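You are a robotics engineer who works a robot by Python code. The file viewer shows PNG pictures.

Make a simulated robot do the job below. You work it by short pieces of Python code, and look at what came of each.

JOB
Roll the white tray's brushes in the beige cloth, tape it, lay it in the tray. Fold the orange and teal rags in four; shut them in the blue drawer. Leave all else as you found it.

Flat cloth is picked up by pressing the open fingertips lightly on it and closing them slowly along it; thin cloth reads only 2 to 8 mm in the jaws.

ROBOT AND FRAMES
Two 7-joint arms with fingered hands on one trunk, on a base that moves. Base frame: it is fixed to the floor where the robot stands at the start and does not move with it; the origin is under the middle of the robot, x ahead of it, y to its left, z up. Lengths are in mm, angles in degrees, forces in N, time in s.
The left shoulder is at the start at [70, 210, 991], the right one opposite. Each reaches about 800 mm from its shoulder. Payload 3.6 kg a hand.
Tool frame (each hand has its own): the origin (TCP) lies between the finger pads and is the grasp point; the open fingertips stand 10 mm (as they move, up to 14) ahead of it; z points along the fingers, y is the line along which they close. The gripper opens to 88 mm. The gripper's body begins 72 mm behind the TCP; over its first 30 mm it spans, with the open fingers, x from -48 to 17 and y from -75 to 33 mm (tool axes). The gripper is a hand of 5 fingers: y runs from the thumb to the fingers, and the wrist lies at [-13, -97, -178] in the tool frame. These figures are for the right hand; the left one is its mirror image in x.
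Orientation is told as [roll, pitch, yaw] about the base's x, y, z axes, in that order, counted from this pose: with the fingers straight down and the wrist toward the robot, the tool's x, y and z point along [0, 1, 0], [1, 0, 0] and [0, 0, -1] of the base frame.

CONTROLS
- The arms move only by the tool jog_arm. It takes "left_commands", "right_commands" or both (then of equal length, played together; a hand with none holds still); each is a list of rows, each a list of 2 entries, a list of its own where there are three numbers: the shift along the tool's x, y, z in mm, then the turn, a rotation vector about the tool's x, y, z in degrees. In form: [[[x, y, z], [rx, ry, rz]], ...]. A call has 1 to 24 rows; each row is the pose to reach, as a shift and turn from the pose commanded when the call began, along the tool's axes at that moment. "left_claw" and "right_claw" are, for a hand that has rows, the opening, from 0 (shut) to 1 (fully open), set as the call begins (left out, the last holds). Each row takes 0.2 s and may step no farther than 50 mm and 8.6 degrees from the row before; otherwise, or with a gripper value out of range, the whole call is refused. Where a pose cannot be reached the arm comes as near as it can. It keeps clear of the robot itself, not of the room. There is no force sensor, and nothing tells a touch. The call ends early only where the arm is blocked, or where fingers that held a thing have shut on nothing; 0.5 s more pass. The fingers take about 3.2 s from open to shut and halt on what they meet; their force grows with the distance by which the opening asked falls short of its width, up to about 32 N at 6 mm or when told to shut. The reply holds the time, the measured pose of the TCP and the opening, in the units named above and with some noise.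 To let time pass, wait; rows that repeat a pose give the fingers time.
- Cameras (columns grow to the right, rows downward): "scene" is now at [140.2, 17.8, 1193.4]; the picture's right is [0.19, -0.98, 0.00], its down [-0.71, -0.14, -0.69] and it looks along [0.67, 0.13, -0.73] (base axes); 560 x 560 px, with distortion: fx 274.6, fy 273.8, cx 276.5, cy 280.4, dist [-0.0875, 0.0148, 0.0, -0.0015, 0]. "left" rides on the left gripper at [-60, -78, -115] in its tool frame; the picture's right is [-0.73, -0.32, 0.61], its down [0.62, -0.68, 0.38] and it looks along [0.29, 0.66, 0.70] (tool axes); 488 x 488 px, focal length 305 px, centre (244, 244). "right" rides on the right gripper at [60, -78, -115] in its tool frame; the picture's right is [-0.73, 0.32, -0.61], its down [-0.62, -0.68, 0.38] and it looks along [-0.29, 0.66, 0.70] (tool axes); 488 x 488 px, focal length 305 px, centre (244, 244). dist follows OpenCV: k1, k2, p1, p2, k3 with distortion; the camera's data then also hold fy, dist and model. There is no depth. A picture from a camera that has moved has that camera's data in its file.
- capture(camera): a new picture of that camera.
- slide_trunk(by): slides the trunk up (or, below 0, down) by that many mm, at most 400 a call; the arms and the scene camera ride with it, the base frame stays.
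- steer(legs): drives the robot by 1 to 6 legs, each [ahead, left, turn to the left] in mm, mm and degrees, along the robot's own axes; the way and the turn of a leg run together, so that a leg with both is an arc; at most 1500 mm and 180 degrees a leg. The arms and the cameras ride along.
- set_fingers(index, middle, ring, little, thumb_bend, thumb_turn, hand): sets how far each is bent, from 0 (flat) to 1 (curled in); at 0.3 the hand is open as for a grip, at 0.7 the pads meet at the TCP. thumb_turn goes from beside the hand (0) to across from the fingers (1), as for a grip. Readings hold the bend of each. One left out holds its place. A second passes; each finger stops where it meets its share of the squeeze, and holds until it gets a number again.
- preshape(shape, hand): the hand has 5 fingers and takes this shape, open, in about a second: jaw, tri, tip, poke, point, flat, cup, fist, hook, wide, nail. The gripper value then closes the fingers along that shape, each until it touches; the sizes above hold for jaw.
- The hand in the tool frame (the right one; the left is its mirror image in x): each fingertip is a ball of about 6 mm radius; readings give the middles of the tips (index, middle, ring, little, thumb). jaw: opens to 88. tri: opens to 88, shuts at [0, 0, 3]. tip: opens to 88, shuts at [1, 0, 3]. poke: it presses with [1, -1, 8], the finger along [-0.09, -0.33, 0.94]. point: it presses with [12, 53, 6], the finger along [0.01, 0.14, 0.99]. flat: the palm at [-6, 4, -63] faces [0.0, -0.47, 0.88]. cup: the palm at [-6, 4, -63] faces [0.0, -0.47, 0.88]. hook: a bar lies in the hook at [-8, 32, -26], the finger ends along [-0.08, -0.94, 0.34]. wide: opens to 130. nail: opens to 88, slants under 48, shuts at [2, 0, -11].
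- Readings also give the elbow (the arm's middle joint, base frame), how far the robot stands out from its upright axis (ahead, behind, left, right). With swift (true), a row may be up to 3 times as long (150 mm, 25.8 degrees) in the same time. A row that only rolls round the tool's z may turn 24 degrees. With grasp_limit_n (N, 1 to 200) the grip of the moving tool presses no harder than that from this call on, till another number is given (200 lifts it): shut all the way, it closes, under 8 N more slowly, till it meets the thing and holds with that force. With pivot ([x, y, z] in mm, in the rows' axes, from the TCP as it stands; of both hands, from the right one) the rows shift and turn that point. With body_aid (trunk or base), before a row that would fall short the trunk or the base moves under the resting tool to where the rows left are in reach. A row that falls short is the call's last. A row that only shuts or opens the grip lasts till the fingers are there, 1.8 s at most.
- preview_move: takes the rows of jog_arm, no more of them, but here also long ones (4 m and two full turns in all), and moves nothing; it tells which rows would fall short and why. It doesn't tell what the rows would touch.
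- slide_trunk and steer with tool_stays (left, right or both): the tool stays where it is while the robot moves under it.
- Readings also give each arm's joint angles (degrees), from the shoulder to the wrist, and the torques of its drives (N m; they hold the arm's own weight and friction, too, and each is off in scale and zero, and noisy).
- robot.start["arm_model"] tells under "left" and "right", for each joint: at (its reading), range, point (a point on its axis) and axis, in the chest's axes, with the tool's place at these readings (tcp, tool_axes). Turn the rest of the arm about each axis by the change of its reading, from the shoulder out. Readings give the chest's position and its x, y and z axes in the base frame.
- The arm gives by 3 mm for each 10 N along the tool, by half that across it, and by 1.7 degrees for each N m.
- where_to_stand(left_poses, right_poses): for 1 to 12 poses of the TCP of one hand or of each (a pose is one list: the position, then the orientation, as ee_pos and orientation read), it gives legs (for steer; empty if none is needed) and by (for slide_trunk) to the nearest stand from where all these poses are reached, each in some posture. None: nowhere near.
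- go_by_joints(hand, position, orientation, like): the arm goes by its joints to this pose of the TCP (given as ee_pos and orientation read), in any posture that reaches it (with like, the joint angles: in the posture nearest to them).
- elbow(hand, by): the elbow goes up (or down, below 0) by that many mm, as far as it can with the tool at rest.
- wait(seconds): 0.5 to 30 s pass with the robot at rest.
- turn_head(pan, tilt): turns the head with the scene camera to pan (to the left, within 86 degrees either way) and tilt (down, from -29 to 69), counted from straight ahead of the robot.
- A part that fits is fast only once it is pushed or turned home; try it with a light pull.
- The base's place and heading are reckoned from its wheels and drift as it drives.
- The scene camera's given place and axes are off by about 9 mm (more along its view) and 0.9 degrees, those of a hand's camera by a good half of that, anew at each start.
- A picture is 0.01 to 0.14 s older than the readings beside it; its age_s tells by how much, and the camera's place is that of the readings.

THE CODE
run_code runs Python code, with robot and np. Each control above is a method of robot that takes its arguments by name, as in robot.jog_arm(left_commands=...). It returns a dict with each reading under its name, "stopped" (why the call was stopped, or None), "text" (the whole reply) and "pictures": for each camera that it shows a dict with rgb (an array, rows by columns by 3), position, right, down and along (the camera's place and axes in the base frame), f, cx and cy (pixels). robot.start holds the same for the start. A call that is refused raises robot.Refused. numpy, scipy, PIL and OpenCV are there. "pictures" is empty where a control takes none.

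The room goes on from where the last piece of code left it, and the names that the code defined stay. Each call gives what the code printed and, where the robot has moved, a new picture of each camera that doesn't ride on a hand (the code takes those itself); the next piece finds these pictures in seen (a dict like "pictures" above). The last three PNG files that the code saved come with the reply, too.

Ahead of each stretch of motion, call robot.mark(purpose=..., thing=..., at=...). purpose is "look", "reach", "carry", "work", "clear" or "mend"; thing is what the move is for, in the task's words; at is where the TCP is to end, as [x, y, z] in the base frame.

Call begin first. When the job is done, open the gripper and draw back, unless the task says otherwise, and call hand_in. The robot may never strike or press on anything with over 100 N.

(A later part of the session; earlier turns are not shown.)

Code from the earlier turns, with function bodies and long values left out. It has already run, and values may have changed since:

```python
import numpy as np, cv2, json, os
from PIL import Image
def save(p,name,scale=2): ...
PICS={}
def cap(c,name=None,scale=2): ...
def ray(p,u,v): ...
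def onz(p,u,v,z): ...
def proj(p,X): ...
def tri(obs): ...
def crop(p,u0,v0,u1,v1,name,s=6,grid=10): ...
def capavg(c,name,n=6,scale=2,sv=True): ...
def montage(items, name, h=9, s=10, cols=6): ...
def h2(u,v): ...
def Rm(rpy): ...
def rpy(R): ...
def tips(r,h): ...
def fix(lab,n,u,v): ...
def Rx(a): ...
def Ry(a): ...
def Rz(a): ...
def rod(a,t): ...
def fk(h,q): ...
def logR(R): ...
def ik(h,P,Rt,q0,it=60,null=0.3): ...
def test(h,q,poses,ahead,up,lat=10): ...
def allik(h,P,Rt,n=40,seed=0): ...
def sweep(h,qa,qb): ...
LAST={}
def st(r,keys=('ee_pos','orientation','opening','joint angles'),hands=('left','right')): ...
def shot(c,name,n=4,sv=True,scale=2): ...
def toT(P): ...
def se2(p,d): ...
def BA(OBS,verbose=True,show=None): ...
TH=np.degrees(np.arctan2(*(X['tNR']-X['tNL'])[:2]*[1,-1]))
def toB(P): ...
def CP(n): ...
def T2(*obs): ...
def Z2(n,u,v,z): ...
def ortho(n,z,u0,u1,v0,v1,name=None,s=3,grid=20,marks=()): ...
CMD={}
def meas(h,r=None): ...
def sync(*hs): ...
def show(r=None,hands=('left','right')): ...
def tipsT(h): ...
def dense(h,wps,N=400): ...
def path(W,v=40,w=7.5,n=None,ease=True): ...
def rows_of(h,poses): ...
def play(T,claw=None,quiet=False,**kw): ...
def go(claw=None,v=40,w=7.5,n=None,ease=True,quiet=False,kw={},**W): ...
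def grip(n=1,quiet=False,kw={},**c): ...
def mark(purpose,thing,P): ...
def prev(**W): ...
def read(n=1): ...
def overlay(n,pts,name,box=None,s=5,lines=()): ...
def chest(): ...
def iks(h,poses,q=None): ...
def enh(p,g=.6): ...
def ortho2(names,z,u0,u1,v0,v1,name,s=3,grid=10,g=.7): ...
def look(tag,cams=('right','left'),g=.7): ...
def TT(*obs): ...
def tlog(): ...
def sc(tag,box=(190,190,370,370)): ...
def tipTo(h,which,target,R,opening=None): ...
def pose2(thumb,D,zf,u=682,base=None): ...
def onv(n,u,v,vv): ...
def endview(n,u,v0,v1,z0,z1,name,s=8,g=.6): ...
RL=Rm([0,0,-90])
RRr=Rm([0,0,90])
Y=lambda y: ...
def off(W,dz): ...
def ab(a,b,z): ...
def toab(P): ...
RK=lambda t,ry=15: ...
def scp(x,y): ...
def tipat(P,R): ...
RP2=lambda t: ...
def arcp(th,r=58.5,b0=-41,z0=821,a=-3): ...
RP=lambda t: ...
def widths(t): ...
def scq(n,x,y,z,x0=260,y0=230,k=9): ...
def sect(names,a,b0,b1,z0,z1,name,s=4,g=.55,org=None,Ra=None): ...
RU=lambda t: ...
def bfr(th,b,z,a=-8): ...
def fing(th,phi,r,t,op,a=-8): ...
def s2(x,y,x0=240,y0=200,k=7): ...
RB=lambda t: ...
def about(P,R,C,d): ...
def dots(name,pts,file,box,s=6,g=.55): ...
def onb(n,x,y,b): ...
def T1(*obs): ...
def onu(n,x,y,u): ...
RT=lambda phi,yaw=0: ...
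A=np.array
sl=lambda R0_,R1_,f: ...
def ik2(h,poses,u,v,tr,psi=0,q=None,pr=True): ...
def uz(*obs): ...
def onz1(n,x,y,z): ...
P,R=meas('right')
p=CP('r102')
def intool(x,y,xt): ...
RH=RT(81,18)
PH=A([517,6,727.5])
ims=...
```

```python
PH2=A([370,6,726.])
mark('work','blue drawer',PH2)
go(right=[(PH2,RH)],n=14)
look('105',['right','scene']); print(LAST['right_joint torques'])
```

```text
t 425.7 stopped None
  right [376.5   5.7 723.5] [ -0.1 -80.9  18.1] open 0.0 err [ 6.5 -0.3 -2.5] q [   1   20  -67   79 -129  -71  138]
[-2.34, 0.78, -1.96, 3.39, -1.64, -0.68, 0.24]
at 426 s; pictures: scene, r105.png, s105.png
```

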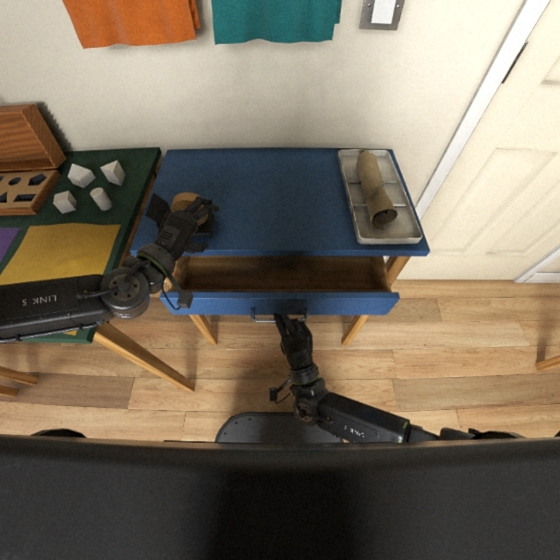

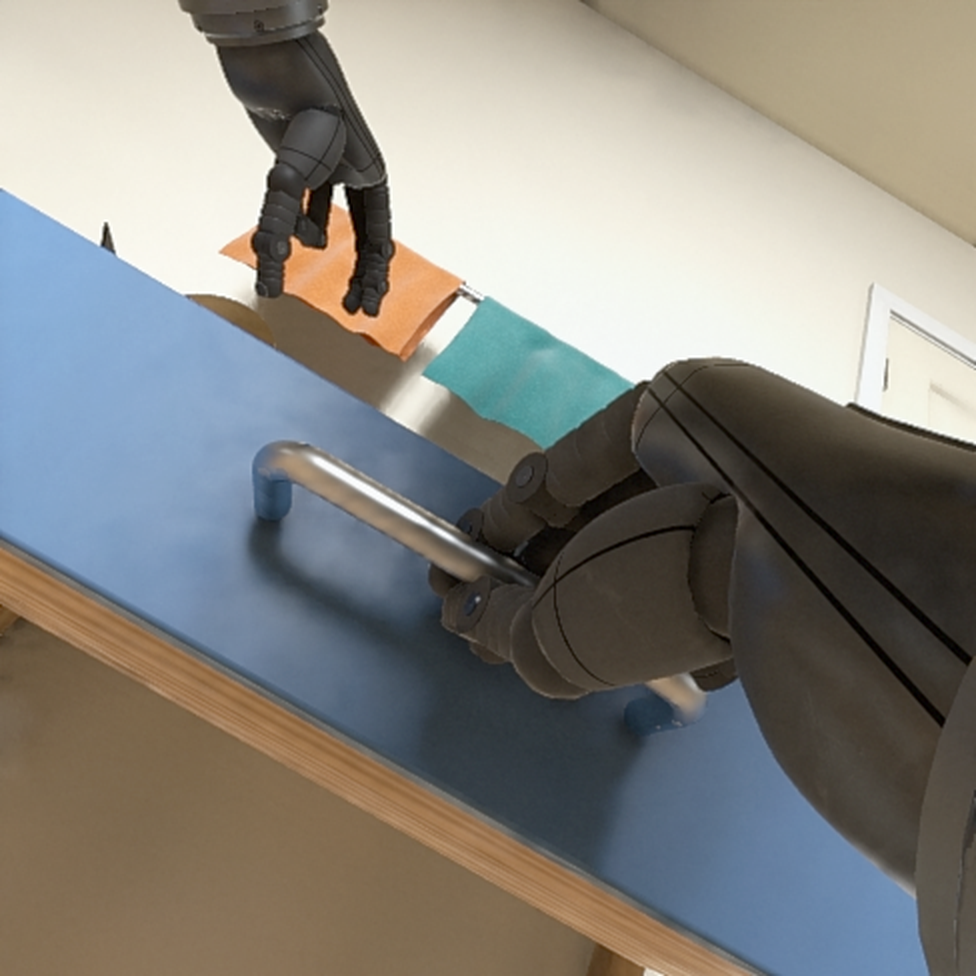

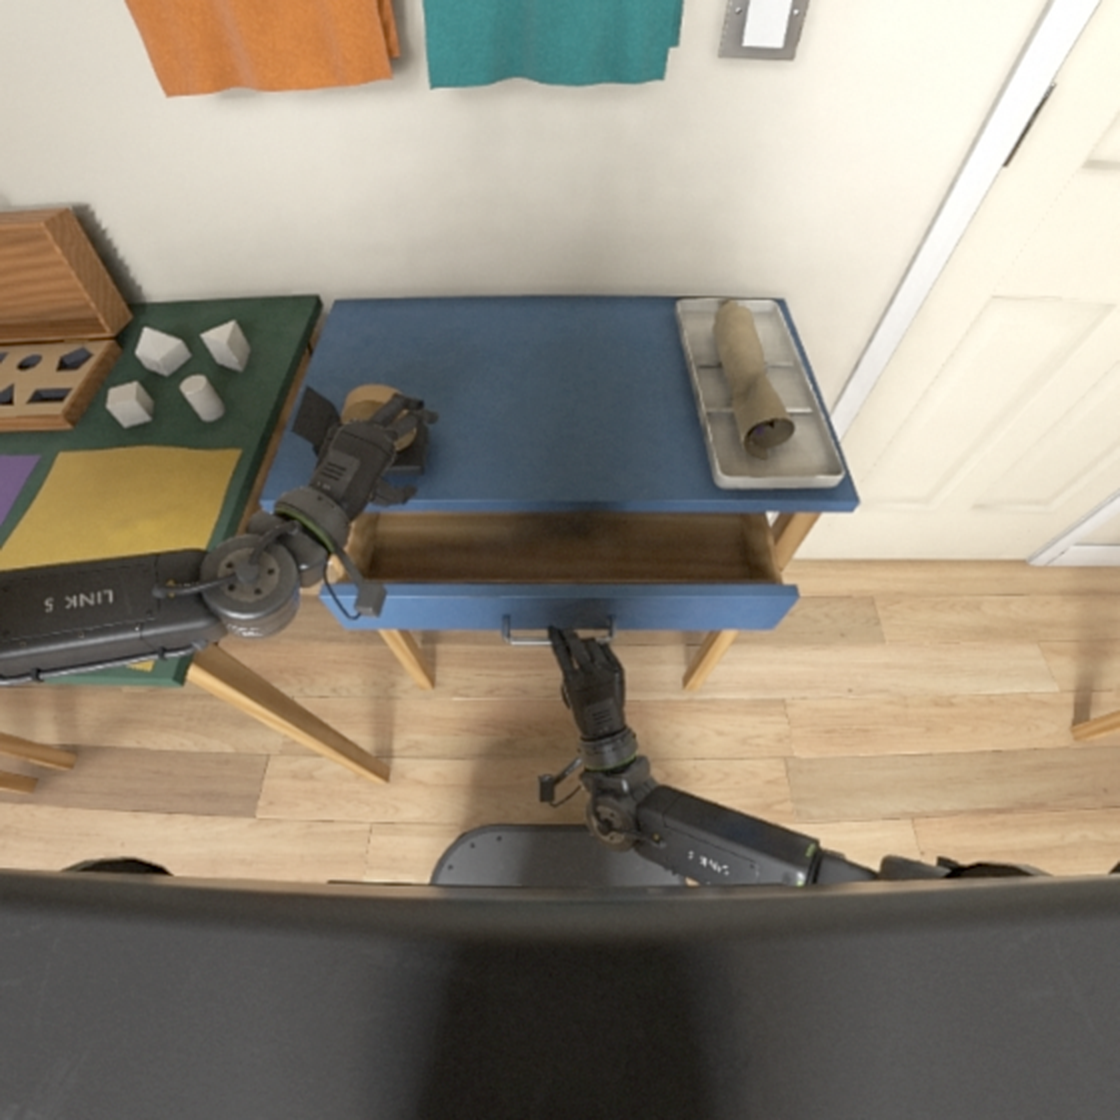

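```python
mark('work','blue drawer',A([262,6,726.]))
for u,n in ((310,6),(288,3),(270,3),(255,2)):
    go(right=[(A([u,6,726.]),RH)],n=n,ease=False)
    if meas('right')[0][0]-u>10.5: break
look('106',['scene']); print(LAST['right_joint torques'])
```

```text
t 427.5 stopped None
  right [315.9   6.  723.7] [  0.1 -80.9  17.9] open 0.0 err [ 5.9  0.  -2.3] q [  -8   21  -65   83 -135  -73  137]
t 428.5 stopped None
  right [294.2   6.2 723.6] [ -0.1 -80.9  18.1] open 0.0 err [ 6.2  0.2 -2.4] q [ -10   21  -67   84 -136  -75  136]
t 429.6 stopped None
  right [276.3   6.2 723.7] [ -0.2 -80.9  18.3] open 0.0 err [ 6.3  0.2 -2.3] q [ -11   22  -68   85 -137  -76  135]
t 430.4 stopped None
  right [270.9   6.1 723.3] [ -0.  -80.8  17.9] open 0.0 err [15.9  0.1 -2.7] q [ -12   22  -68   85 -137  -77  134]
[-13.91, 2.43, -10.26, 1.42, -3.63, -0.7, 0.43]
at 430 s; pictures: scene, s106.png
```

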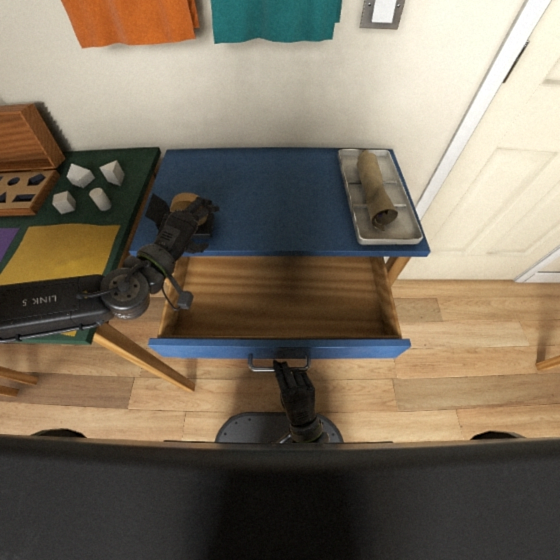

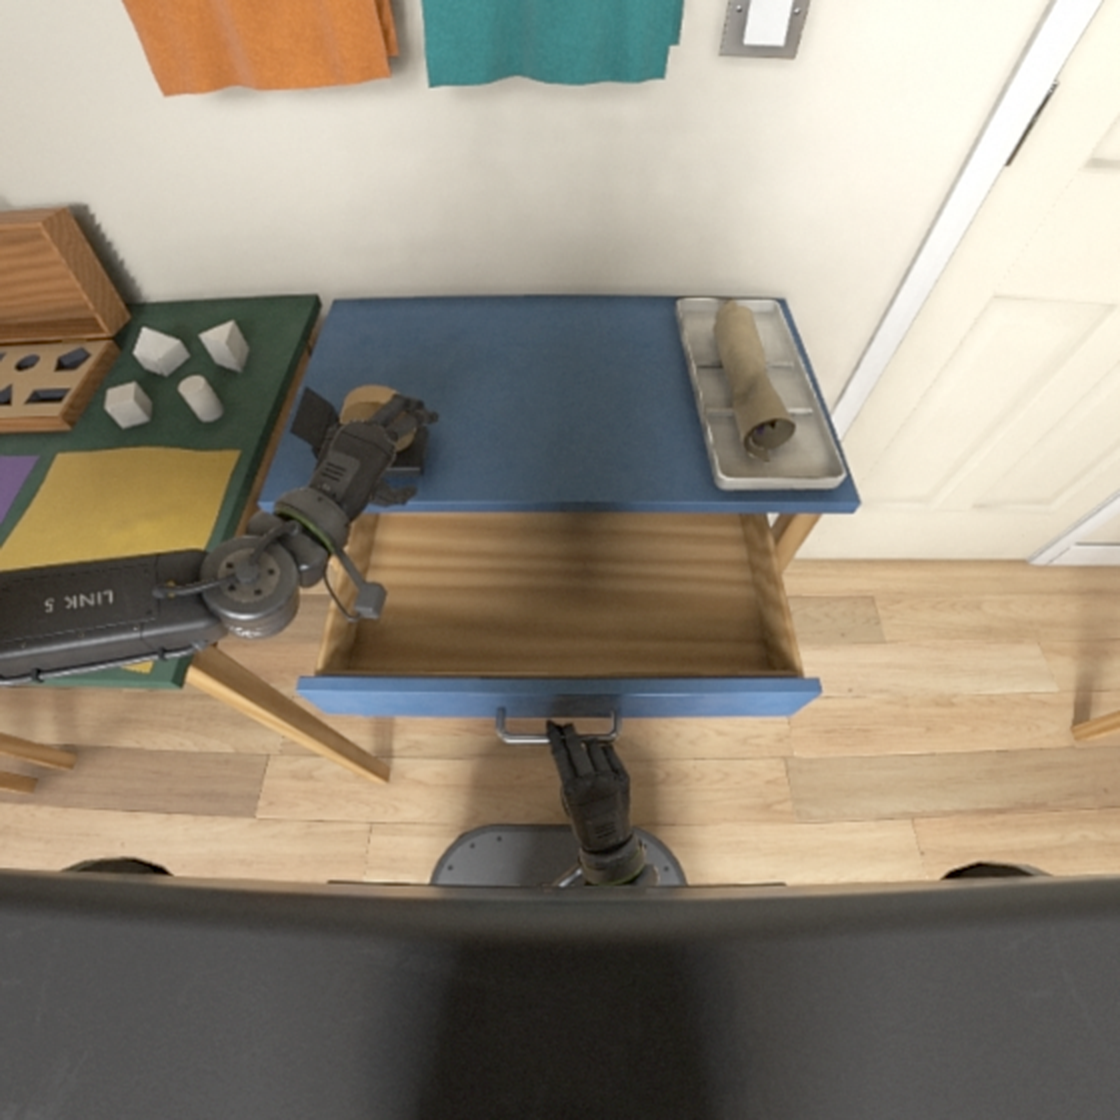

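```python
print('front top',[Z2('s106',x,y,774).round(0) for x,y in [(301,677),(818,678),(300,690),(821,691)]])
print('side tops',[Z2('s106',x,y,765).round(0) for x,y in [(322,672),(797,672),(766,516)]])
for z in (690,700): print('floor',z,[Z2('s106',x,y,z).round(0) for x,y in [(349,670),(770,668),(741,516),(378,516)]])
crop(enh(PICS['s106'],.7),340,240,420,370,'c1.png',7,10)
qs=[61,66,-98,128,-47,-45,114]
S=(105,100,190)
print('rail'); 
ik2('right',[(A([798,187,1270.]),RT(35)),(A([730,187,1335.]),RT(55)),(A([798,-84,1270.]),RT(45)),(A([730,-84,1335.]),RT(60)),(A([495,-94,945.]),RT(30)),(A([675,-94,813.]),RT(10))],*S,q=qs)
ik2('left',[(A([798,375,1270.]),RT(35)),(A([730,375,1335.]),RT(55)),(A([798,103,1270.]),RT(45)),(A([730,103,1335.]),RT(60)),(A([495,94,945.]),RT(30)),(A([675,94,813.]),RT(10))],*S,q=qs)
print('centre pinch')
ik2('right',[(A([670,0,808.]),Ry(-8)@RRr),(A([475,130,830.]),Ry(-20)@RRr),(A([475,60,705.]),Ry(-20)@RRr),(A([475,-150,705.]),Ry(-20)@RRr)],*S,q=[71,52,-108,77,-47,46,87])
ik2('left',[(A([548,0,808.]),RL),(A([352,130,830.]),RL),(A([352,60,705.]),RL),(A([352,-150,705.]),RL)],*S,q=qs)
```

```text
front top [array([309., 265., 774.]), array([ 308., -252.,  774.]), array([296., 263., 774.]), array([ 295., -252.,  774.])]
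side tops [array([318., 249., 765.]), array([ 318., -236.,  765.]), array([ 512., -241.,  765.])]
floor 690 [array([347., 251., 690.]), array([ 349., -239.,  690.]), array([ 566., -241.,  690.]), array([567., 254., 690.])]
floor 700 [array([343., 247., 700.]), array([ 346., -235.,  700.]), array([ 559., -237.,  700.]), array([559., 250., 700.])]
rail
   right [ 798.  187. 1270.] q [113.  -4. -93.  55.  47. -66.  70.] err 0.0 0.0 elbow [ 452.  -60. 1301.] wrist [ 617.  174. 1360.]
   right [ 730.  187. 1335.] q [ 126.    3. -102.   82.   34.  -74.   94.] err 0.0 0.0 elbow [ 426. -100. 1357.] wrist [ 529.  174. 1358.]
   right [ 798.  -84. 1270.] q [102.  43. -80.  93.  32. -57.  64.] err 0.0 0.0 elbow [ 411. -298. 1237.] wrist [ 604.  -97. 1327.]
   right [ 730.  -84. 1335.] q [102.  50. -75. 110.  19. -63.  71.] err 0.0 0.0 elbow [ 384. -329. 1234.] wrist [ 528.  -97. 1340.]
   right [495. -94. 945.] q [  71.   66. -117.  144.  -24.  -81.  106.] err 39.3 3.2 elbow [ 311. -379. 1120.] wrist [ 345. -109. 1013.]
   right [675. -94. 813.] q [ 51.  47. -77. 100.  17. -55.  71.] err 0.0 0.0 elbow [ 356. -315. 1042.] wrist [ 549. -107.  971.]
   left [ 798.  375. 1270.] q [104.  49. -79.  84.  53. -54.  43.] err 0.0 0.0 elbow [ 386.  524. 1243.] wrist [ 617.  388. 1360.]
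   left [ 730.  375. 1335.] q [100.  61. -69. 106.  33. -53.  58.] err 0.0 0.0 elbow [ 340.  565. 1221.] wrist [ 529.  388. 1358.]
   left [ 798.  103. 1270.] q [109.  16. -91.  80.  30. -67.  79.] err 0.0 0.0 elbow [ 458.  366. 1282.] wrist [ 604.  116. 1327.]
   left [ 730.  103. 1335.] q [119.  21. -97.  98.  21. -76.  91.] err 0.0 0.0 elbow [ 433.  392. 1325.] wrist [ 528.  116. 1340.]
   left [495.  94. 945.] q [ 130.  -23. -139.  135.   46.  -81.  172.] err 5.7 3.2 elbow [ 397.  173. 1342.] wrist [ 333.  110. 1063.]
   left [675.  94. 813.] q [ 62.  17. -91.  86.  15. -70.  86.] err 0.0 0.0 elbow [ 439.  369. 1038.] wrist [549. 107. 971.]
centre pinch
   right [670.   0. 808.] q [ 67.  33. -89.  70. -72.  48. 110.] err 0.0 0.0 elbow [ 426. -251. 1076.] wrist [658. -97. 986.]
   right [475. 130. 830.] q [  20.   23.  -53.  122. -146.   71.  148.] err 0.0 0.0 elbow [ 290. -211.  915.] wrist [ 426.   33. 1002.]
   right [475.  60. 705.] q [   2.   26.  -40.  107. -141.   54.  120.] err 0.0 0.0 elbow [ 205. -227.  898.] wrist [426. -37. 877.]
   right [ 475. -150.  705.] q [  5.  63. -45. 103. -91.  32.  91.] err 0.0 0.0 elbow [ 207. -373. 1024.] wrist [ 426. -247.  876.]
   left [548.   0. 808.] q [  96.   -0. -138.   84.  -26.   12.  120.] err 0.0 0.0 elbow [ 480.  290. 1190.] wrist [560.  97. 986.]
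   left [352. 130. 830.] q [ 53.  48. -96. 137.  47. -50.   3.] err 0.0 0.0 elbow [ 353.  517. 1043.] wrist [ 365.  227. 1008.]
   left [352.  60. 705.] q [ 26.  30. -83. 111.  38. -49. -13.] err 0.0 0.0 elbow [301. 438. 933.] wrist [365. 157. 883.]
   left [ 352. -150.  705.] q [ 29.  -9. -86.  76.  33. -50.  -8.] err 0.0 0.0 elbow [321. 234. 922.] wrist [365. -53. 883.]
at 430 s; pictures: c1.png
```

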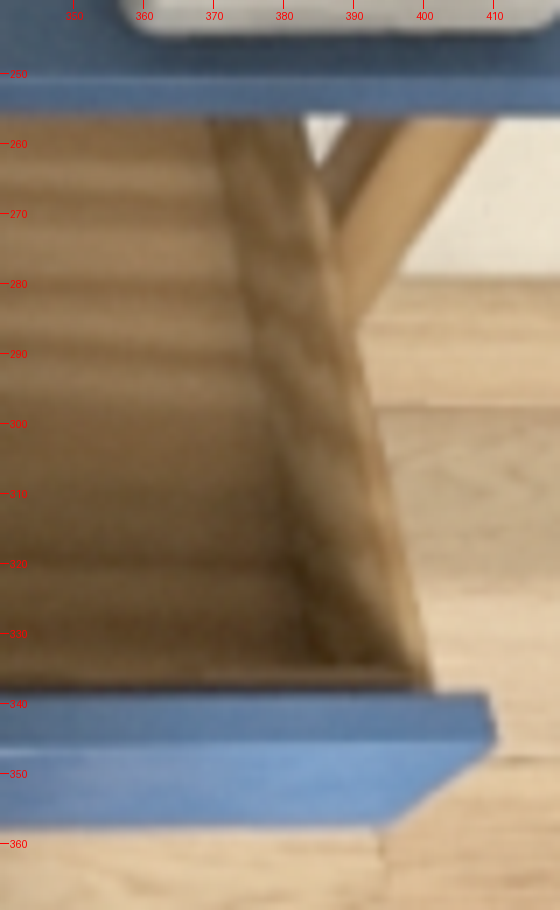

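```python
for S in ((105,100,190),(80,110,190)):
  print(S)
  for t in (10,30,50):
    print('tilt',t)
    ik2('right',[(A([660,-70,1100.]),RT(50)),(A([570,-70,950.]),RT(t)),(A([550,-70,813.]),RT(t))],*S,q=qs)
    ik2('left',[(A([660,118,1100.]),RT(50)),(A([570,118,950.]),RT(t)),(A([550,118,813.]),RT(t))],*S,q=qs)
  ik2('right',[(A([798,187,1270.]),RT(35))],*S,q=qs)
```

```text
(105, 100, 190)
tilt 10
   right [ 660.  -70. 1100.] q [ 51.  53. -56. 133.  -7. -73.  72.] err 0.0 0.0 elbow [ 343. -340. 1066.] wrist [ 461.  -83. 1140.]
   right [570. -70. 950.] q [  84.   59. -100.  135.   29.  -75.   88.] err 0.0 0.0 elbow [ 356. -357. 1158.] wrist [ 444.  -83. 1108.]
   right [550. -70. 813.] q [ 36.  54. -74. 125.   2. -70.  80.] err 0.0 0.0 elbow [ 299. -342. 1022.] wrist [424. -83. 971.]
   left [ 660.  118. 1100.] q [ 25.  -6. -34. 122. -34. -69.  26.] err 0.0 0.0 elbow [324. 263. 918.] wrist [ 462.  131. 1140.]
   left [570. 118. 950.] q [  1. -23. -26. 125. -34. -81.   6.] err 10.1 5.5 elbow [204. 179. 904.] wrist [ 430.  133. 1085.]
   left [550. 118. 813.] q [ -3.  -6. -31. 114. -28. -72.  27.] err 0.0 0.0 elbow [182. 265. 877.] wrist [424. 131. 971.]
tilt 30
   right [ 660.  -70. 1100.] q [ 51.  53. -56. 133.  -7. -73.  72.] err 0.0 0.0 elbow [ 343. -340. 1066.] wrist [ 461.  -83. 1140.]
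   right [570. -70. 950.] q [  9.  41. -32. 140.  -9. -74.  52.] err 0.0 0.0 elbow [ 235. -301.  947.] wrist [ 397.  -83. 1056.]
   right [550. -70. 813.] q [-11.  32. -29. 124. -30. -49.  58.] err 0.0 0.0 elbow [ 145. -261.  914.] wrist [377. -83. 919.]
   left [ 660.  118. 1100.] q [ 25.  -6. -34. 122. -34. -69.  26.] err 0.0 0.0 elbow [324. 263. 918.] wrist [ 462.  131. 1140.]
   left [570. 118. 950.] q [ -0.  -8. -35. 128. -38. -71.  22.] err 0.0 0.0 elbow [195. 249. 880.] wrist [ 397.  131. 1056.]
   left [550. 118. 813.] q [ -7.   6. -41. 113. -48. -55.  51.] err 0.0 0.0 elbow [160. 321. 874.] wrist [377. 131. 919.]
tilt 50
   right [ 660.  -70. 1100.] q [ 51.  53. -56. 133.  -7. -73.  72.] err 0.0 0.0 elbow [ 343. -340. 1066.] wrist [ 461.  -83. 1140.]
   right [570. -70. 950.] q [ -8.  36. -28. 136. -41. -50.  63.] err 0.0 0.0 elbow [ 165. -279.  923.] wrist [371. -83. 990.]
   right [550. -70. 813.] q [-17.  30. -30. 114. -77. -37.  96.] err 0.0 0.0 elbow [ 118. -250.  912.] wrist [351. -83. 853.]
   left [ 660.  118. 1100.] q [ 25.  -6. -34. 122. -34. -69.  26.] err 0.0 0.0 elbow [324. 263. 918.] wrist [ 462.  131. 1140.]
   left [570. 118. 950.] q [ -3.   5. -43. 125. -58. -53.  50.] err 0.0 0.0 elbow [179. 318. 873.] wrist [372. 131. 990.]
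   left [550. 118. 813.] q [ -7.  11. -48. 104. -82. -49.  86.] err 0.0 0.0 elbow [158. 349. 876.] wrist [352. 131. 853.]
   right [ 798.  187. 1270.] q [113.  -4. -93.  55.  47. -66.  70.] err 0.0 0.0 elbow [ 452.  -60. 1301.] wrist [ 617.  174. 1360.]
(80, 110, 190)
tilt 10
   right [ 660.  -70. 1100.] q [ 56.  54. -60. 127.  -6. -68.  75.] err 0.0 0.0 elbow [ 323. -334. 1083.] wrist [ 461.  -83. 1140.]
   right [570. -70. 950.] q [ 81.  59. -96. 130.  31. -72.  83.] err 0.0 0.0 elbow [ 328. -348. 1150.] wrist [ 444.  -83. 1108.]
   right [550. -70. 813.] q [ 40.  54. -75. 121.   6. -66.  79.] err 0.0 0.0 elbow [ 283. -333. 1031.] wrist [424. -83. 971.]
   left [ 660.  118. 1100.] q [ 30.  -5. -34. 115. -33. -68.  31.] err 0.0 0.0 elbow [321. 278. 930.] wrist [ 462.  131. 1140.]
   left [570. 118. 950.] q [  6. -23. -24. 119. -32. -81.   8.] err 9.6 5.2 elbow [206. 189. 909.] wrist [ 432.  134. 1087.]
   left [550. 118. 813.] q [  3.  -6. -32. 109. -27. -73.  29.] err 0.0 0.0 elbow [186. 275. 879.] wrist [424. 131. 971.]
tilt 30
   right [ 660.  -70. 1100.] q [ 56.  54. -60. 127.  -6. -68.  75.] err 0.0 0.0 elbow [ 323. -334. 1083.] wrist [ 461.  -83. 1140.]
   right [570. -70. 950.] q [ 26.  53. -48. 136.  -5. -73.  68.] err 0.0 0.0 elbow [ 253. -333. 1008.] wrist [ 397.  -83. 1056.]
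   right [550. -70. 813.] q [ -3.  39. -36. 120. -28. -51.  66.] err 0.0 0.0 elbow [ 161. -279.  931.] wrist [377. -83. 919.]
   left [ 660.  118. 1100.] q [ 30.  -5. -34. 115. -33. -68.  31.] err 0.0 0.0 elbow [321. 278. 930.] wrist [ 462.  131. 1140.]
   left [570. 118. 950.] q [  5.  -8. -35. 123. -36. -71.  25.] err 0.0 0.0 elbow [198. 259. 884.] wrist [ 397.  131. 1056.]
   left [550. 118. 813.] q [ -2.   4. -41. 108. -46. -56.  52.] err 0.0 0.0 elbow [162. 324. 874.] wrist [377. 131. 919.]
tilt 50
   right [ 660.  -70. 1100.] q [ 56.  54. -60. 127.  -6. -68.  75.] err 0.0 0.0 elbow [ 323. -334. 1083.] wrist [ 461.  -83. 1140.]
   right [570. -70. 950.] q [ -1.  40. -30. 132. -39. -51.  67.] err 0.0 0.0 elbow [ 168. -286.  936.] wrist [371. -83. 990.]
   right [550. -70. 813.] q [-13.  29. -29. 111. -75. -35.  95.] err 0.0 0.0 elbow [ 110. -238.  908.] wrist [351. -83. 853.]
   left [ 660.  118. 1100.] q [ 30.  -5. -34. 115. -33. -68.  31.] err 0.0 0.0 elbow [321. 278. 930.] wrist [ 462.  131. 1140.]
   left [570. 118. 950.] q [  2.   4. -43. 120. -57. -54.  51.] err 0.0 0.0 elbow [181. 321. 875.] wrist [372. 131. 990.]
   left [550. 118. 813.] q [ -2.   9. -48. 100. -80. -49.  85.] err 0.0 0.0 elbow [157. 348. 875.] wrist [352. 131. 853.]
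   right [ 798.  187. 1270.] q [110.  -6. -88.  46.  43. -63.  63.] err 0.0 0.0 elbow [ 431.  -39. 1285.] wrist [ 617.  174. 1360.]
at 430 s; pictures: none, as the robot has not moved
```

```python
DS=A([91.5,102.5,65.])
Rr35=RT(35)
pre=lambda v,R,d=80: A([798,v,1270.])-R[:,2]*d
WR=[(A([238,-8,729.]),RH),(A([246,-52,800.]),RT(74,20)),(A([315,-75,880.]),RT(66,16)),(A([470,-25,1030.]),RT(55,8)),(pre(187,Rr35)-DS,Rr35)]
Pl,Rl=CMD['left']
WL=[(Pl+A([0,0,6.]),Rl),(Pl+A([5,8,35.]),RT(50,-23)),(A([520,175,985.]),RT(52,-18)),(A([575,220,1110.]),RT(48,-10)),(pre(375,Rr35)-DS,Rr35)]
iks('right',WR); iks('left',WL)
print(prev(left=WL,right=WR)[:700])
```

```text
right [238.  -8. 729.] q [ -14.   25.  -71.   88. -137.  -81.  132.] err 0.0 0.0 elbow [   8. -309.  835.] wrist [ 60. -79. 661.]
   right [246. -52. 800.] q [ -16.   43.  -71.  116. -126.  -69.  122.] err 0.0 0.0 elbow [  10. -390.  881.] wrist [  65. -132.  756.]
   right [315. -75. 880.] q [ -18.   48.  -58.  139. -101.  -54.  101.] err 0.0 0.0 elbow [  15. -412.  899.] wrist [ 124. -143.  864.]
   right [ 470.  -25. 1030.] q [ 10.   0. -36. 142. -31. -64.  21.] err 0.0 0.0 elbow [ 146. -187.  819.] wrist [ 272.  -66. 1053.]
   right [ 660.6   84.5 1270.5] q [ 90. -23. -20.  58. -14. -81.  29.] err 10.1 1.9 elbow [ 350.  -73. 1142.] wrist [ 487.   70. 1357.]
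   left [497.5 146.6 897. ] q [ 29.  64. -61. 129. -39. -35.  96.] err 0.0 0.0 elbow [162. 482. 985.] wrist [324. 243. 937.]
   left [502.5 154.6 926. ] q [ 23.  62. -48. 132. -27. -36.  83.] err 0.0 0.0 elbow [152. 480. 975.] wrist [325. 244. 966.]
   left [520. 175. 985.] q [ 25.  62. -39. 135. -13. -42.  74.] err 0.0 0.0 elbow [160. 481. 981.] wrist [ 334.  249. 1018.]
   left [ 575.  220. 1110.] q [ 62.  65. -49. 127.  21. -53.  62.] err 0.0 0.0 elbow [ 215.  486. 1062.] wrist [ 383.  267. 1157.]
   left [ 660.6  272.5 1270.5] q [116.  49. -83.  85.  60. -61.  42.] err 0.0 0.0 elbow [ 270.  432. 1217.] wrist [ 479.  285. 1361.]
right hand would fall short: row 4, 5 (row 4: joint 4 at its end (1 is at the shoulder); short by 164.0 mm and 10.0 degrees; another posture of the arm reaches the last pose; with body_aid the robot looks for a place from which the rows are in reach)
left fingertips at the last pose, as now bent (base frame): [[626.0, 402.0, 1289.0], [622.0, 415.0, 1290.0], [555.0, 416.0, 1305.0], [550.0, 424.0, 1308.0], [561.0, 395.0, 1246.0]]
right fingertips at the last pose, as now bent (base frame): [[635.0, 227.0, 1270.0], [627.0, 209.0, 1267.0], [600.0, 190.0, 1312.0], [599.0, 180.0, 1315.0], [629.0, 219.0, 1268.0]]
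at 430 s; pictures: scene
```

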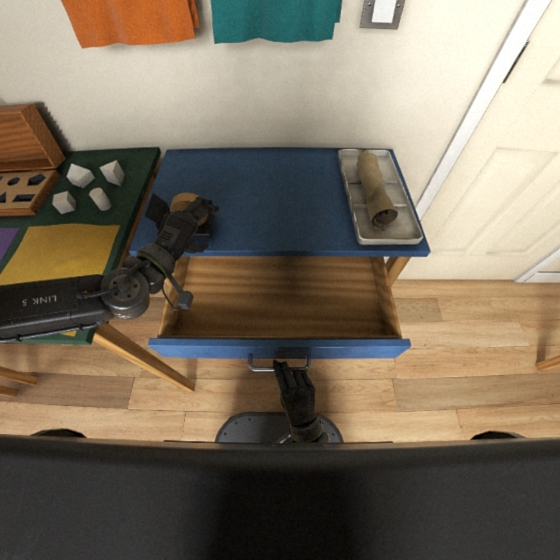

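```python
WR=[(A([240,-8,729.]),RH),(A([250,-45,800.]),RT(74,20)),(A([345,-70,872.]),RT(64,16)),(A([520,-50,940.]),RT(52,8)),(A([620,10,1090.]),RT(42,3)),(pre(187,Rr35)-DS,Rr35)]
WL=[(Pl+A([0,0,6.]),Rl),(Pl+A([3,5,25.]),RT(50,-23)),(A([515,165,965.]),RT(52,-18)),(A([550,195,1040.]),RT(50,-13)),(A([605,235,1150.]),RT(45,-7)),(pre(375,Rr35)-DS,Rr35)]
iks('right',WR)
print(prev(left=WL,right=WR)[:500])
print(prev(left=WL+[(A([798,375,1270.])-DS,Rr35)],right=WR+[(A([798,187,1270.])-DS,Rr35)])[:500])
```

```text
right [240.  -8. 729.] q [ -14.   25.  -71.   88. -137.  -81.  132.] err 0.0 0.0 elbow [   9. -309.  835.] wrist [ 62. -79. 661.]
   right [250. -45. 800.] q [ -15.   42.  -72.  115. -126.  -69.  121.] err 0.0 0.0 elbow [  12. -385.  876.] wrist [  69. -125.  756.]
   right [345. -70. 872.] q [-15.  44. -54. 137. -93. -49.  98.] err 0.0 0.0 elbow [  25. -400.  885.] wrist [ 154. -138.  863.]
   right [520. -50. 940.] q [ 10.  15. -35. 129. -31. -52.  41.] err 0.0 0.0 elbow [ 144. -268.  825.] wrist [324. -90. 973.]
   right [ 620.   10. 1090.] q [ 48.  -7. -31. 106. -18. -79.  27.] err 0.0 0.0 elbow [ 311. -153.  930.] wrist [ 430.  -13. 1157.]
   right [ 660.6   84.5 1270.5] q [ 90. -23. -20.  58. -14. -81.  29.] err 10.1 1.9 elbow [ 350.  -73. 1142.] wrist [ 487.   70. 1357.]
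right hand would fall short: row 6 (row 6: the arm would meet the robot's body; short by 137.0 mm and 5.0 degrees; another posture of the arm reaches the last pose; with body_aid the robot looks for a place from which the rows are in reach)
left fingertips at the last pose, as now bent (base frame): [[626.0, 402.0, 1289.0], [622.0, 415.0, 1290.0], [555.0, 416.0, 1305.0], [550.0, 424.0, 1308.0], [561.0, 395.0, 1246.0]]
right fingertips at the last pose, as now bent (base frame): [[635.0, 227.0, 1
right hand would fall short: row 6, 7 (row 6: the arm would meet the robot's body; short by 137.0 mm and 5.0 degrees; another posture of the arm reaches the last pose; with body_aid the robot looks for a place from which the rows are in reach)
left fingertips at the last pose, as now bent (base frame): [[671.0, 411.0, 1223.0], [667.0, 425.0, 1224.0], [600.0, 425.0, 1239.0], [595.0, 433.0, 1243.0], [606.0, 405.0, 1180.0]]
right fingertips at the last pose, as now bent (base frame): [[680.0, 237.0
at 430 s; pictures: scene
```

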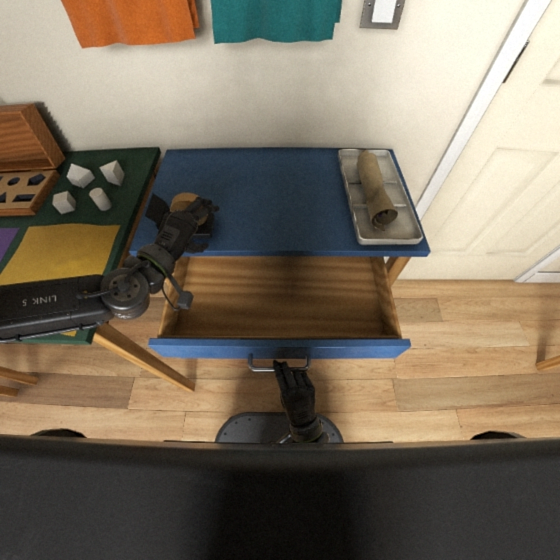

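```python
SO=A([95,110,991+190.]); PSI=18
c0=chest()[0]; psi0=LAST['robot x, y, heading'][2]-TH
def now(P,R,S=SO,psi=PSI):
    M=Rz(psi0-psi); return c0+M@(A(P)-S), M@R
eR=now(pre(187,Rr35),Rr35); eL=now(pre(375,Rr35),Rr35); print(eR[0],eL[0])
WR=[(A([240,-8,729.]),RH),(A([250,-48,800.]),RT(74,20)),(A([345,-95,875.]),RT(64,14)),(A([510,-130,950.]),RT(52,2)),(A([610,-130,1100.]),RT(42,-10)),eR]
WL=[(Pl+A([0,0,6.]),Rl),(Pl+A([3,0,25.]),RT(50,-25)),(A([525,140,965.]),RT(51,-24)),(A([580,120,1040.]),RT(49,-22)),(A([650,90,1150.]),RT(43,-20)),eL]
iks('right',WR); iks('left',WL)
print(prev(left=WL+[now([798,375,1270.],Rr35)],right=WR+[now([798,187,1270.],Rr35)])[:400])
```

```text
[ 652.2 -123.1 1271.5] [ 710.9   55.5 1271.5]
   right [240.  -8. 729.] q [ -14.   25.  -71.   88. -137.  -81.  132.] err 0.0 0.0 elbow [   9. -309.  835.] wrist [ 62. -79. 661.]
   right [250. -48. 800.] q [ -16.   42.  -72.  115. -126.  -69.  121.] err 0.0 0.0 elbow [  12. -387.  878.] wrist [  69. -128.  756.]
   right [345. -95. 875.] q [-18.  48. -51. 138. -93. -51. 101.] err 0.0 0.0 elbow [  20. -415.  900.] wrist [ 152. -156.  866.]
   right [ 510. -130.  950.] q [  4.  22. -25. 136. -26. -53.  40.] err 0.0 0.0 elbow [ 116. -306.  831.] wrist [ 311. -150.  983.]
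   right [ 610. -130. 1100.] q [ 41. -10. -11. 116. -25. -81.   9.] err 0.0 0.0 elbow [ 289. -141.  908.] wrist [ 420. -109. 1167.]
   right [ 652.2 -123.1 1271.5] q [ 76. -23.   4.  84. -40. -81.   5.] err 17.3 6.2 elbow [ 353.  -85. 1077.] wrist [ 484.  -82. 1339.]
   left [497.5 146.6 897. ] q [ 29.  64. -61. 129. -39. -35.  96.] err 0.0 0.0 elbow [162. 482. 985.] wrist [324. 243. 937.]
   left [500.5 146.6 916. ] q [ 22.  61. -48. 131. -29. -33.  84.] err 0.0 0.0 elbow [151. 476. 968.] wrist [326. 242. 956.]
   left [525. 140. 965.] q [ 28.  58. -45. 131. -12. -37.  71.] err 0.0 0.0 elbow [176. 467. 967.] wrist [ 348.  232. 1002.]
   left [ 580.  120. 1040.] q [ 51.  50. -50. 124.   9. -46.  59.] err 0.0 0.0 elbow [249. 440. 996.] wrist [ 401.  206. 1084.]
   left [ 650.   90. 1150.] q [ 86.  40. -67. 103.  34. -52.  54.] err 0.0 0.0 elbow [ 323.  397. 1111.] wrist [ 474.  168. 1214.]
   left [ 710.9   55.5 1271.5] q [110.  20. -76.  64.  63. -53.  34.] err 0.0 0.0 elbow [ 349.  297. 1226.] wrist [ 543.  124. 1362.]
right hand would fall short: row 6, 7 (row 6: the arm would meet the robot's body; short by 151.0 mm and 9.0 degrees; another posture of the arm reaches the last pose; with body_aid the robot looks for a place from which the rows are in reach)
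left fingertips at the last pose, as now bent (base frame): [[764.0, 184.0, 1224.0], [765.0, 198.0, 1225.0], [701.0, 219.0, 1240.0], [698.0, 228.0, 1244.0],
at 430 s; pictures: scene
```

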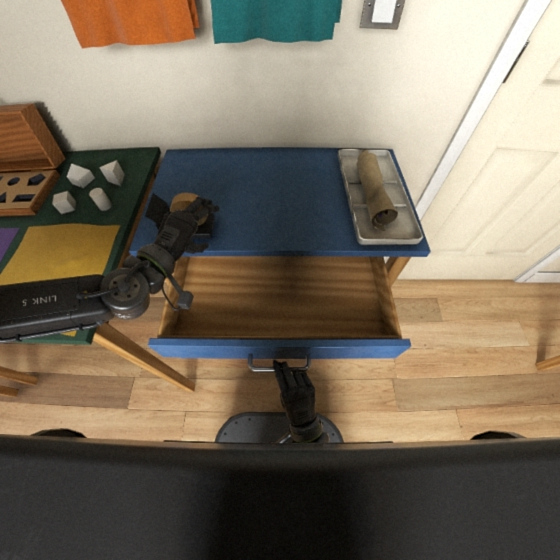

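```python
fin=now([798,187,1270.],Rr35)
for nm,mid in [('a',[(A([350,-110,875.]),RT(60,22)),(A([490,-150,930.]),RT(35,25)),(A([590,-150,1080.]),RT(30,10))]),
               ('b',[(A([350,-130,875.]),RT(60,25)),(A([480,-200,920.]),RT(25,30)),(A([590,-200,1080.]),RT(25,10))]),
               ('c',[(A([350,-130,875.]),RT(62,20)),(A([500,-230,950.]),RT(48,10)),(A([600,-220,1120.]),RT(40,-5))])]:
    WR=[(A([240,-8,729.]),RH),(A([250,-52,800.]),RT(74,20))]+mid+[eR]
    print(nm,prev(right=WR+[fin])[:230]); iks('right',WR[2:])
```

```text
a every row is in reach
right fingertips at the last pose, as now bent (base frame): [[717.0, 15.0, 1205.0], [704.0, 0.0, 1203.0], [672.0, -9.0, 1248.0], [668.0, -19.0, 1251.0], [709.0, 9.0, 1204.0]]
   right [ 350. -110.  875.] q [-14.  60. -50. 141. -86. -47. 107.] err 0.0 0.0 elbow [  45. -456.  944.] wrist [ 167. -198.  880.]
   right [ 490. -150.  930.] q [ 33.  67. -49. 136.  11. -41.  61.] err 0.0 0.0 elbow [ 162. -477. 1010.] wrist [ 331. -238. 1020.]
   right [ 590. -150. 1080.] q [ 95.  55. -82. 118.  40. -61.  65.] err 0.0 0.0 elbow [ 269. -437. 1138.] wrist [ 422. -192. 1186.]
   right [ 652.2 -123.1 1271.5] q [ 135.   23. -111.   82.   61.  -74.   79.] err 0.0 0.0 elbow [ 286. -297. 1316.] wrist [ 476.  -79. 1362.]
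b every row is in reach
right fingertips at the last pose, as now bent (base frame): [[717.0, 15.0, 1205.0], [704.0, 0.0, 1203.0], [672.0, -9.0, 1248.0], [668.0, -19.0, 1251.0], [709.0, 9.0, 1204.0]]
   right [ 350. -130.  875.] q [-11.  68. -52. 140. -89. -48. 117.] err 0.0 0.0 elbow [  60. -478.  981.] wrist [ 172. -227.  880.]
   right [ 480. -200.  920.] q [ 39.  78. -52. 132.  40. -32.  41.] err 0.0 0.0 elbow [ 138. -498. 1062.] wrist [ 345. -292. 1040.]
   right [ 590. -200. 1080.] q [ 94.  61. -79. 115.  52. -59.  53.] err 0.0 0.0 elbow [ 244. -456. 1135.] wrist [ 432. -241. 1200.]
   right [ 652.2 -123.1 1271.5] q [ 135.   23. -111.   82.   61.  -74.   79.] err 0.0 0.0 elbow [ 286. -297. 1316.] wrist [ 476.  -79. 1362.]
c every row is in reach
right fingertips at the last pose, as now bent (base frame): [[717.0, 15.0, 1205.0], [704.0, 0.0, 1203.0], [672.0, -9.0, 1248.0], [668.0, -19.0, 1251.0], [709.0, 9.0, 1204.0]]
   right [ 350. -130.  875.] q [-15.  63. -50. 140. -91. -51. 113.] err 0.0 0.0 elbow [  46. -465.  958.] wrist [ 164. -211.  873.]
   right [ 500. -230.  950.] q [  5.  71. -26. 136. -19. -42.  84.] err 0.0 0.0 elbow [ 106. -488. 1009.] wrist [ 308. -277.  997.]
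   right [ 600. -220. 1120.] q [ 96.  60. -81. 120.  27. -70.  74.] err 0.0 0.0 elbow [ 248. -453. 1138.] wrist [ 411. -216. 1194.]
   right [ 652.2 -123.1 1271.5] q [ 135.   23. -111.   82.   61.  -74.   79.] err 0.0 0.0 elbow [ 286. -297. 1316.] wrist [ 476.  -79. 1362.]
at 430 s; pictures: scene
```

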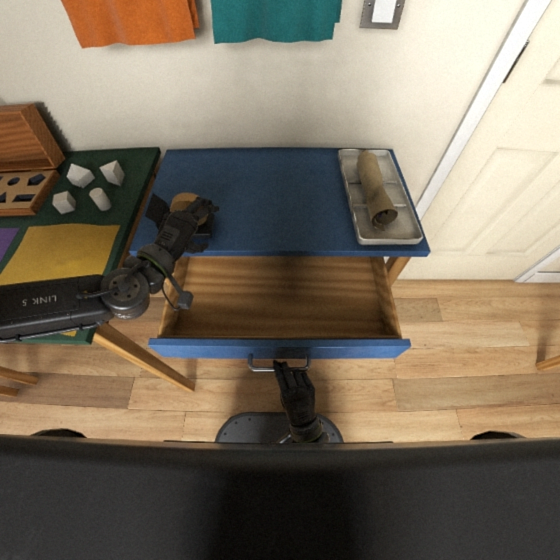

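```python
mark('clear','blue drawer handle',A([240,-8,729.]))
go(right=[(A([269,6,726.]),RH)],n=2,ease=False,claw={'right':46},quiet=True)
grip(right=46)
WR=[(A([240,-8,729.]),RH),(A([250,-52,800.]),RT(74,20)),(A([350,-120,875.]),RT(61,21)),(A([495,-185,940.]),RT(40,20)),(A([595,-180,1095.]),RT(33,5)),eR]
t=prev(left=WL,right=WR); print(t[:200])
if t.startswith('every'):
    mark('reach','orange rag',eR[0])
    go(left=WL,right=WR,n=32,claw={'left':50,'right':50})
    print(toT(LAST['left_elbow']),toT(LAST['right_elbow']))
```

```text
t 432.1 stopped None
  right [270.    5.9 724.1] [ -1.3 -81.   19.5] open 45.4 err [ 1.  -0.1 -1.9] q [ -12   22  -68   85 -137  -77  134]
every row is in reach
left fingertips at the last pose, as now bent (base frame): [[718.0, 189.0, 1290.0], [719.0, 203.0, 1291.0], [655.0, 224.0, 1306.0], [653.0, 233.0, 1309.0], [654.0, 203.0, 1247.0
t 441.0 stopped None
  left [ 710.8   55.6 1270.9] [ -0.  -35.1 -18.2] open 49.0 err [-0.   0.1 -0.6] q [121  21 -96  63  76 -44  38]
  right [ 652.8 -122.7 1270. ] [ -0.1 -35.1 -18.2] open 48.8 err [ 0.6  0.4 -1.5] q [126  24 -98  82  52 -81  74]
[ 323.9  299.2 1266. ] [ 302.3 -304.1 1286. ]
at 441 s; pictures: scene
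```

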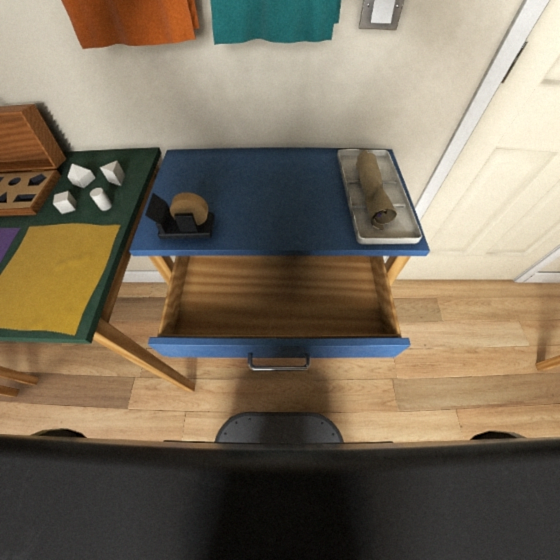

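```python
shot('scene','s107',n=8,sv=False)
mark('reach','orange rag',pre(187,Rr35))
r=robot.slide_trunk(by=115); show(r)
def leg(u,v,psi):
    c=chest()[0]; p0=LAST['robot x, y, heading'][2]-TH; th=psi-p0
    d=Rz(-p0-th/2)@A([u-c[0],v-c[1],0]); k=1 if abs(th)<.5 else np.radians(th/2)/np.sin(np.radians(th/2))
    return [round(float(d[0]*k),1),round(float(d[1]*k),1),round(float(th),1)]
L=leg(95,110,18); print(L)
r=robot.steer(legs=[L]); show(r)
r=robot.turn_head(pan=0,tilt=46); show(r); sync()
print(LAST['robot x, y, heading'],chest()[0])
look('108',['right','left','scene'])
```

```text
t 443.1 stopped None
  left [ 711.4   55.7 1385.1] [  0.  -35.  -18.2] open 49.0 err [  0.5   0.2 113.6] q [121  21 -97  64  76 -43  39]
  right [ 653.7 -122.9 1384.1] [ -0.1 -35.  -18.2] open 48.8 err [  1.5   0.2 112.6] q [126  24 -98  82  52 -81  74]
[109.3, 86.9, 18.2]
t 445.4 stopped None
  left [ 750.6  386.1 1386.4] [  0.1 -35.1   0.7] open 49.0 err [ 39.7 330.6 114.9] q [121  21 -97  64  76 -43  39]
  right [ 754.2  198.3 1385.3] [  0.  -35.1   0.7] open 48.8 err [102.  321.4 113.8] q [126  24 -98  82  52 -81  74]
t 446.5 stopped None
  left [ 751.   386.9 1385.8] [ -0.  -35.    0.7] open 49.0 err [ 40.2 331.4 114.3] q [121  21 -97  64  76 -43  39]
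  right [ 754.5  199.4 1384.8] [ -0.1 -35.1   0.8] open 48.8 err [102.3 322.5 113.3] q [126  24 -98  82  52 -81  74]
[64.6, 125.2, 30.7] [  95.   110.4 1231.8]
at 446 s; pictures: scene, r108.png, l108.png, s108.png
```

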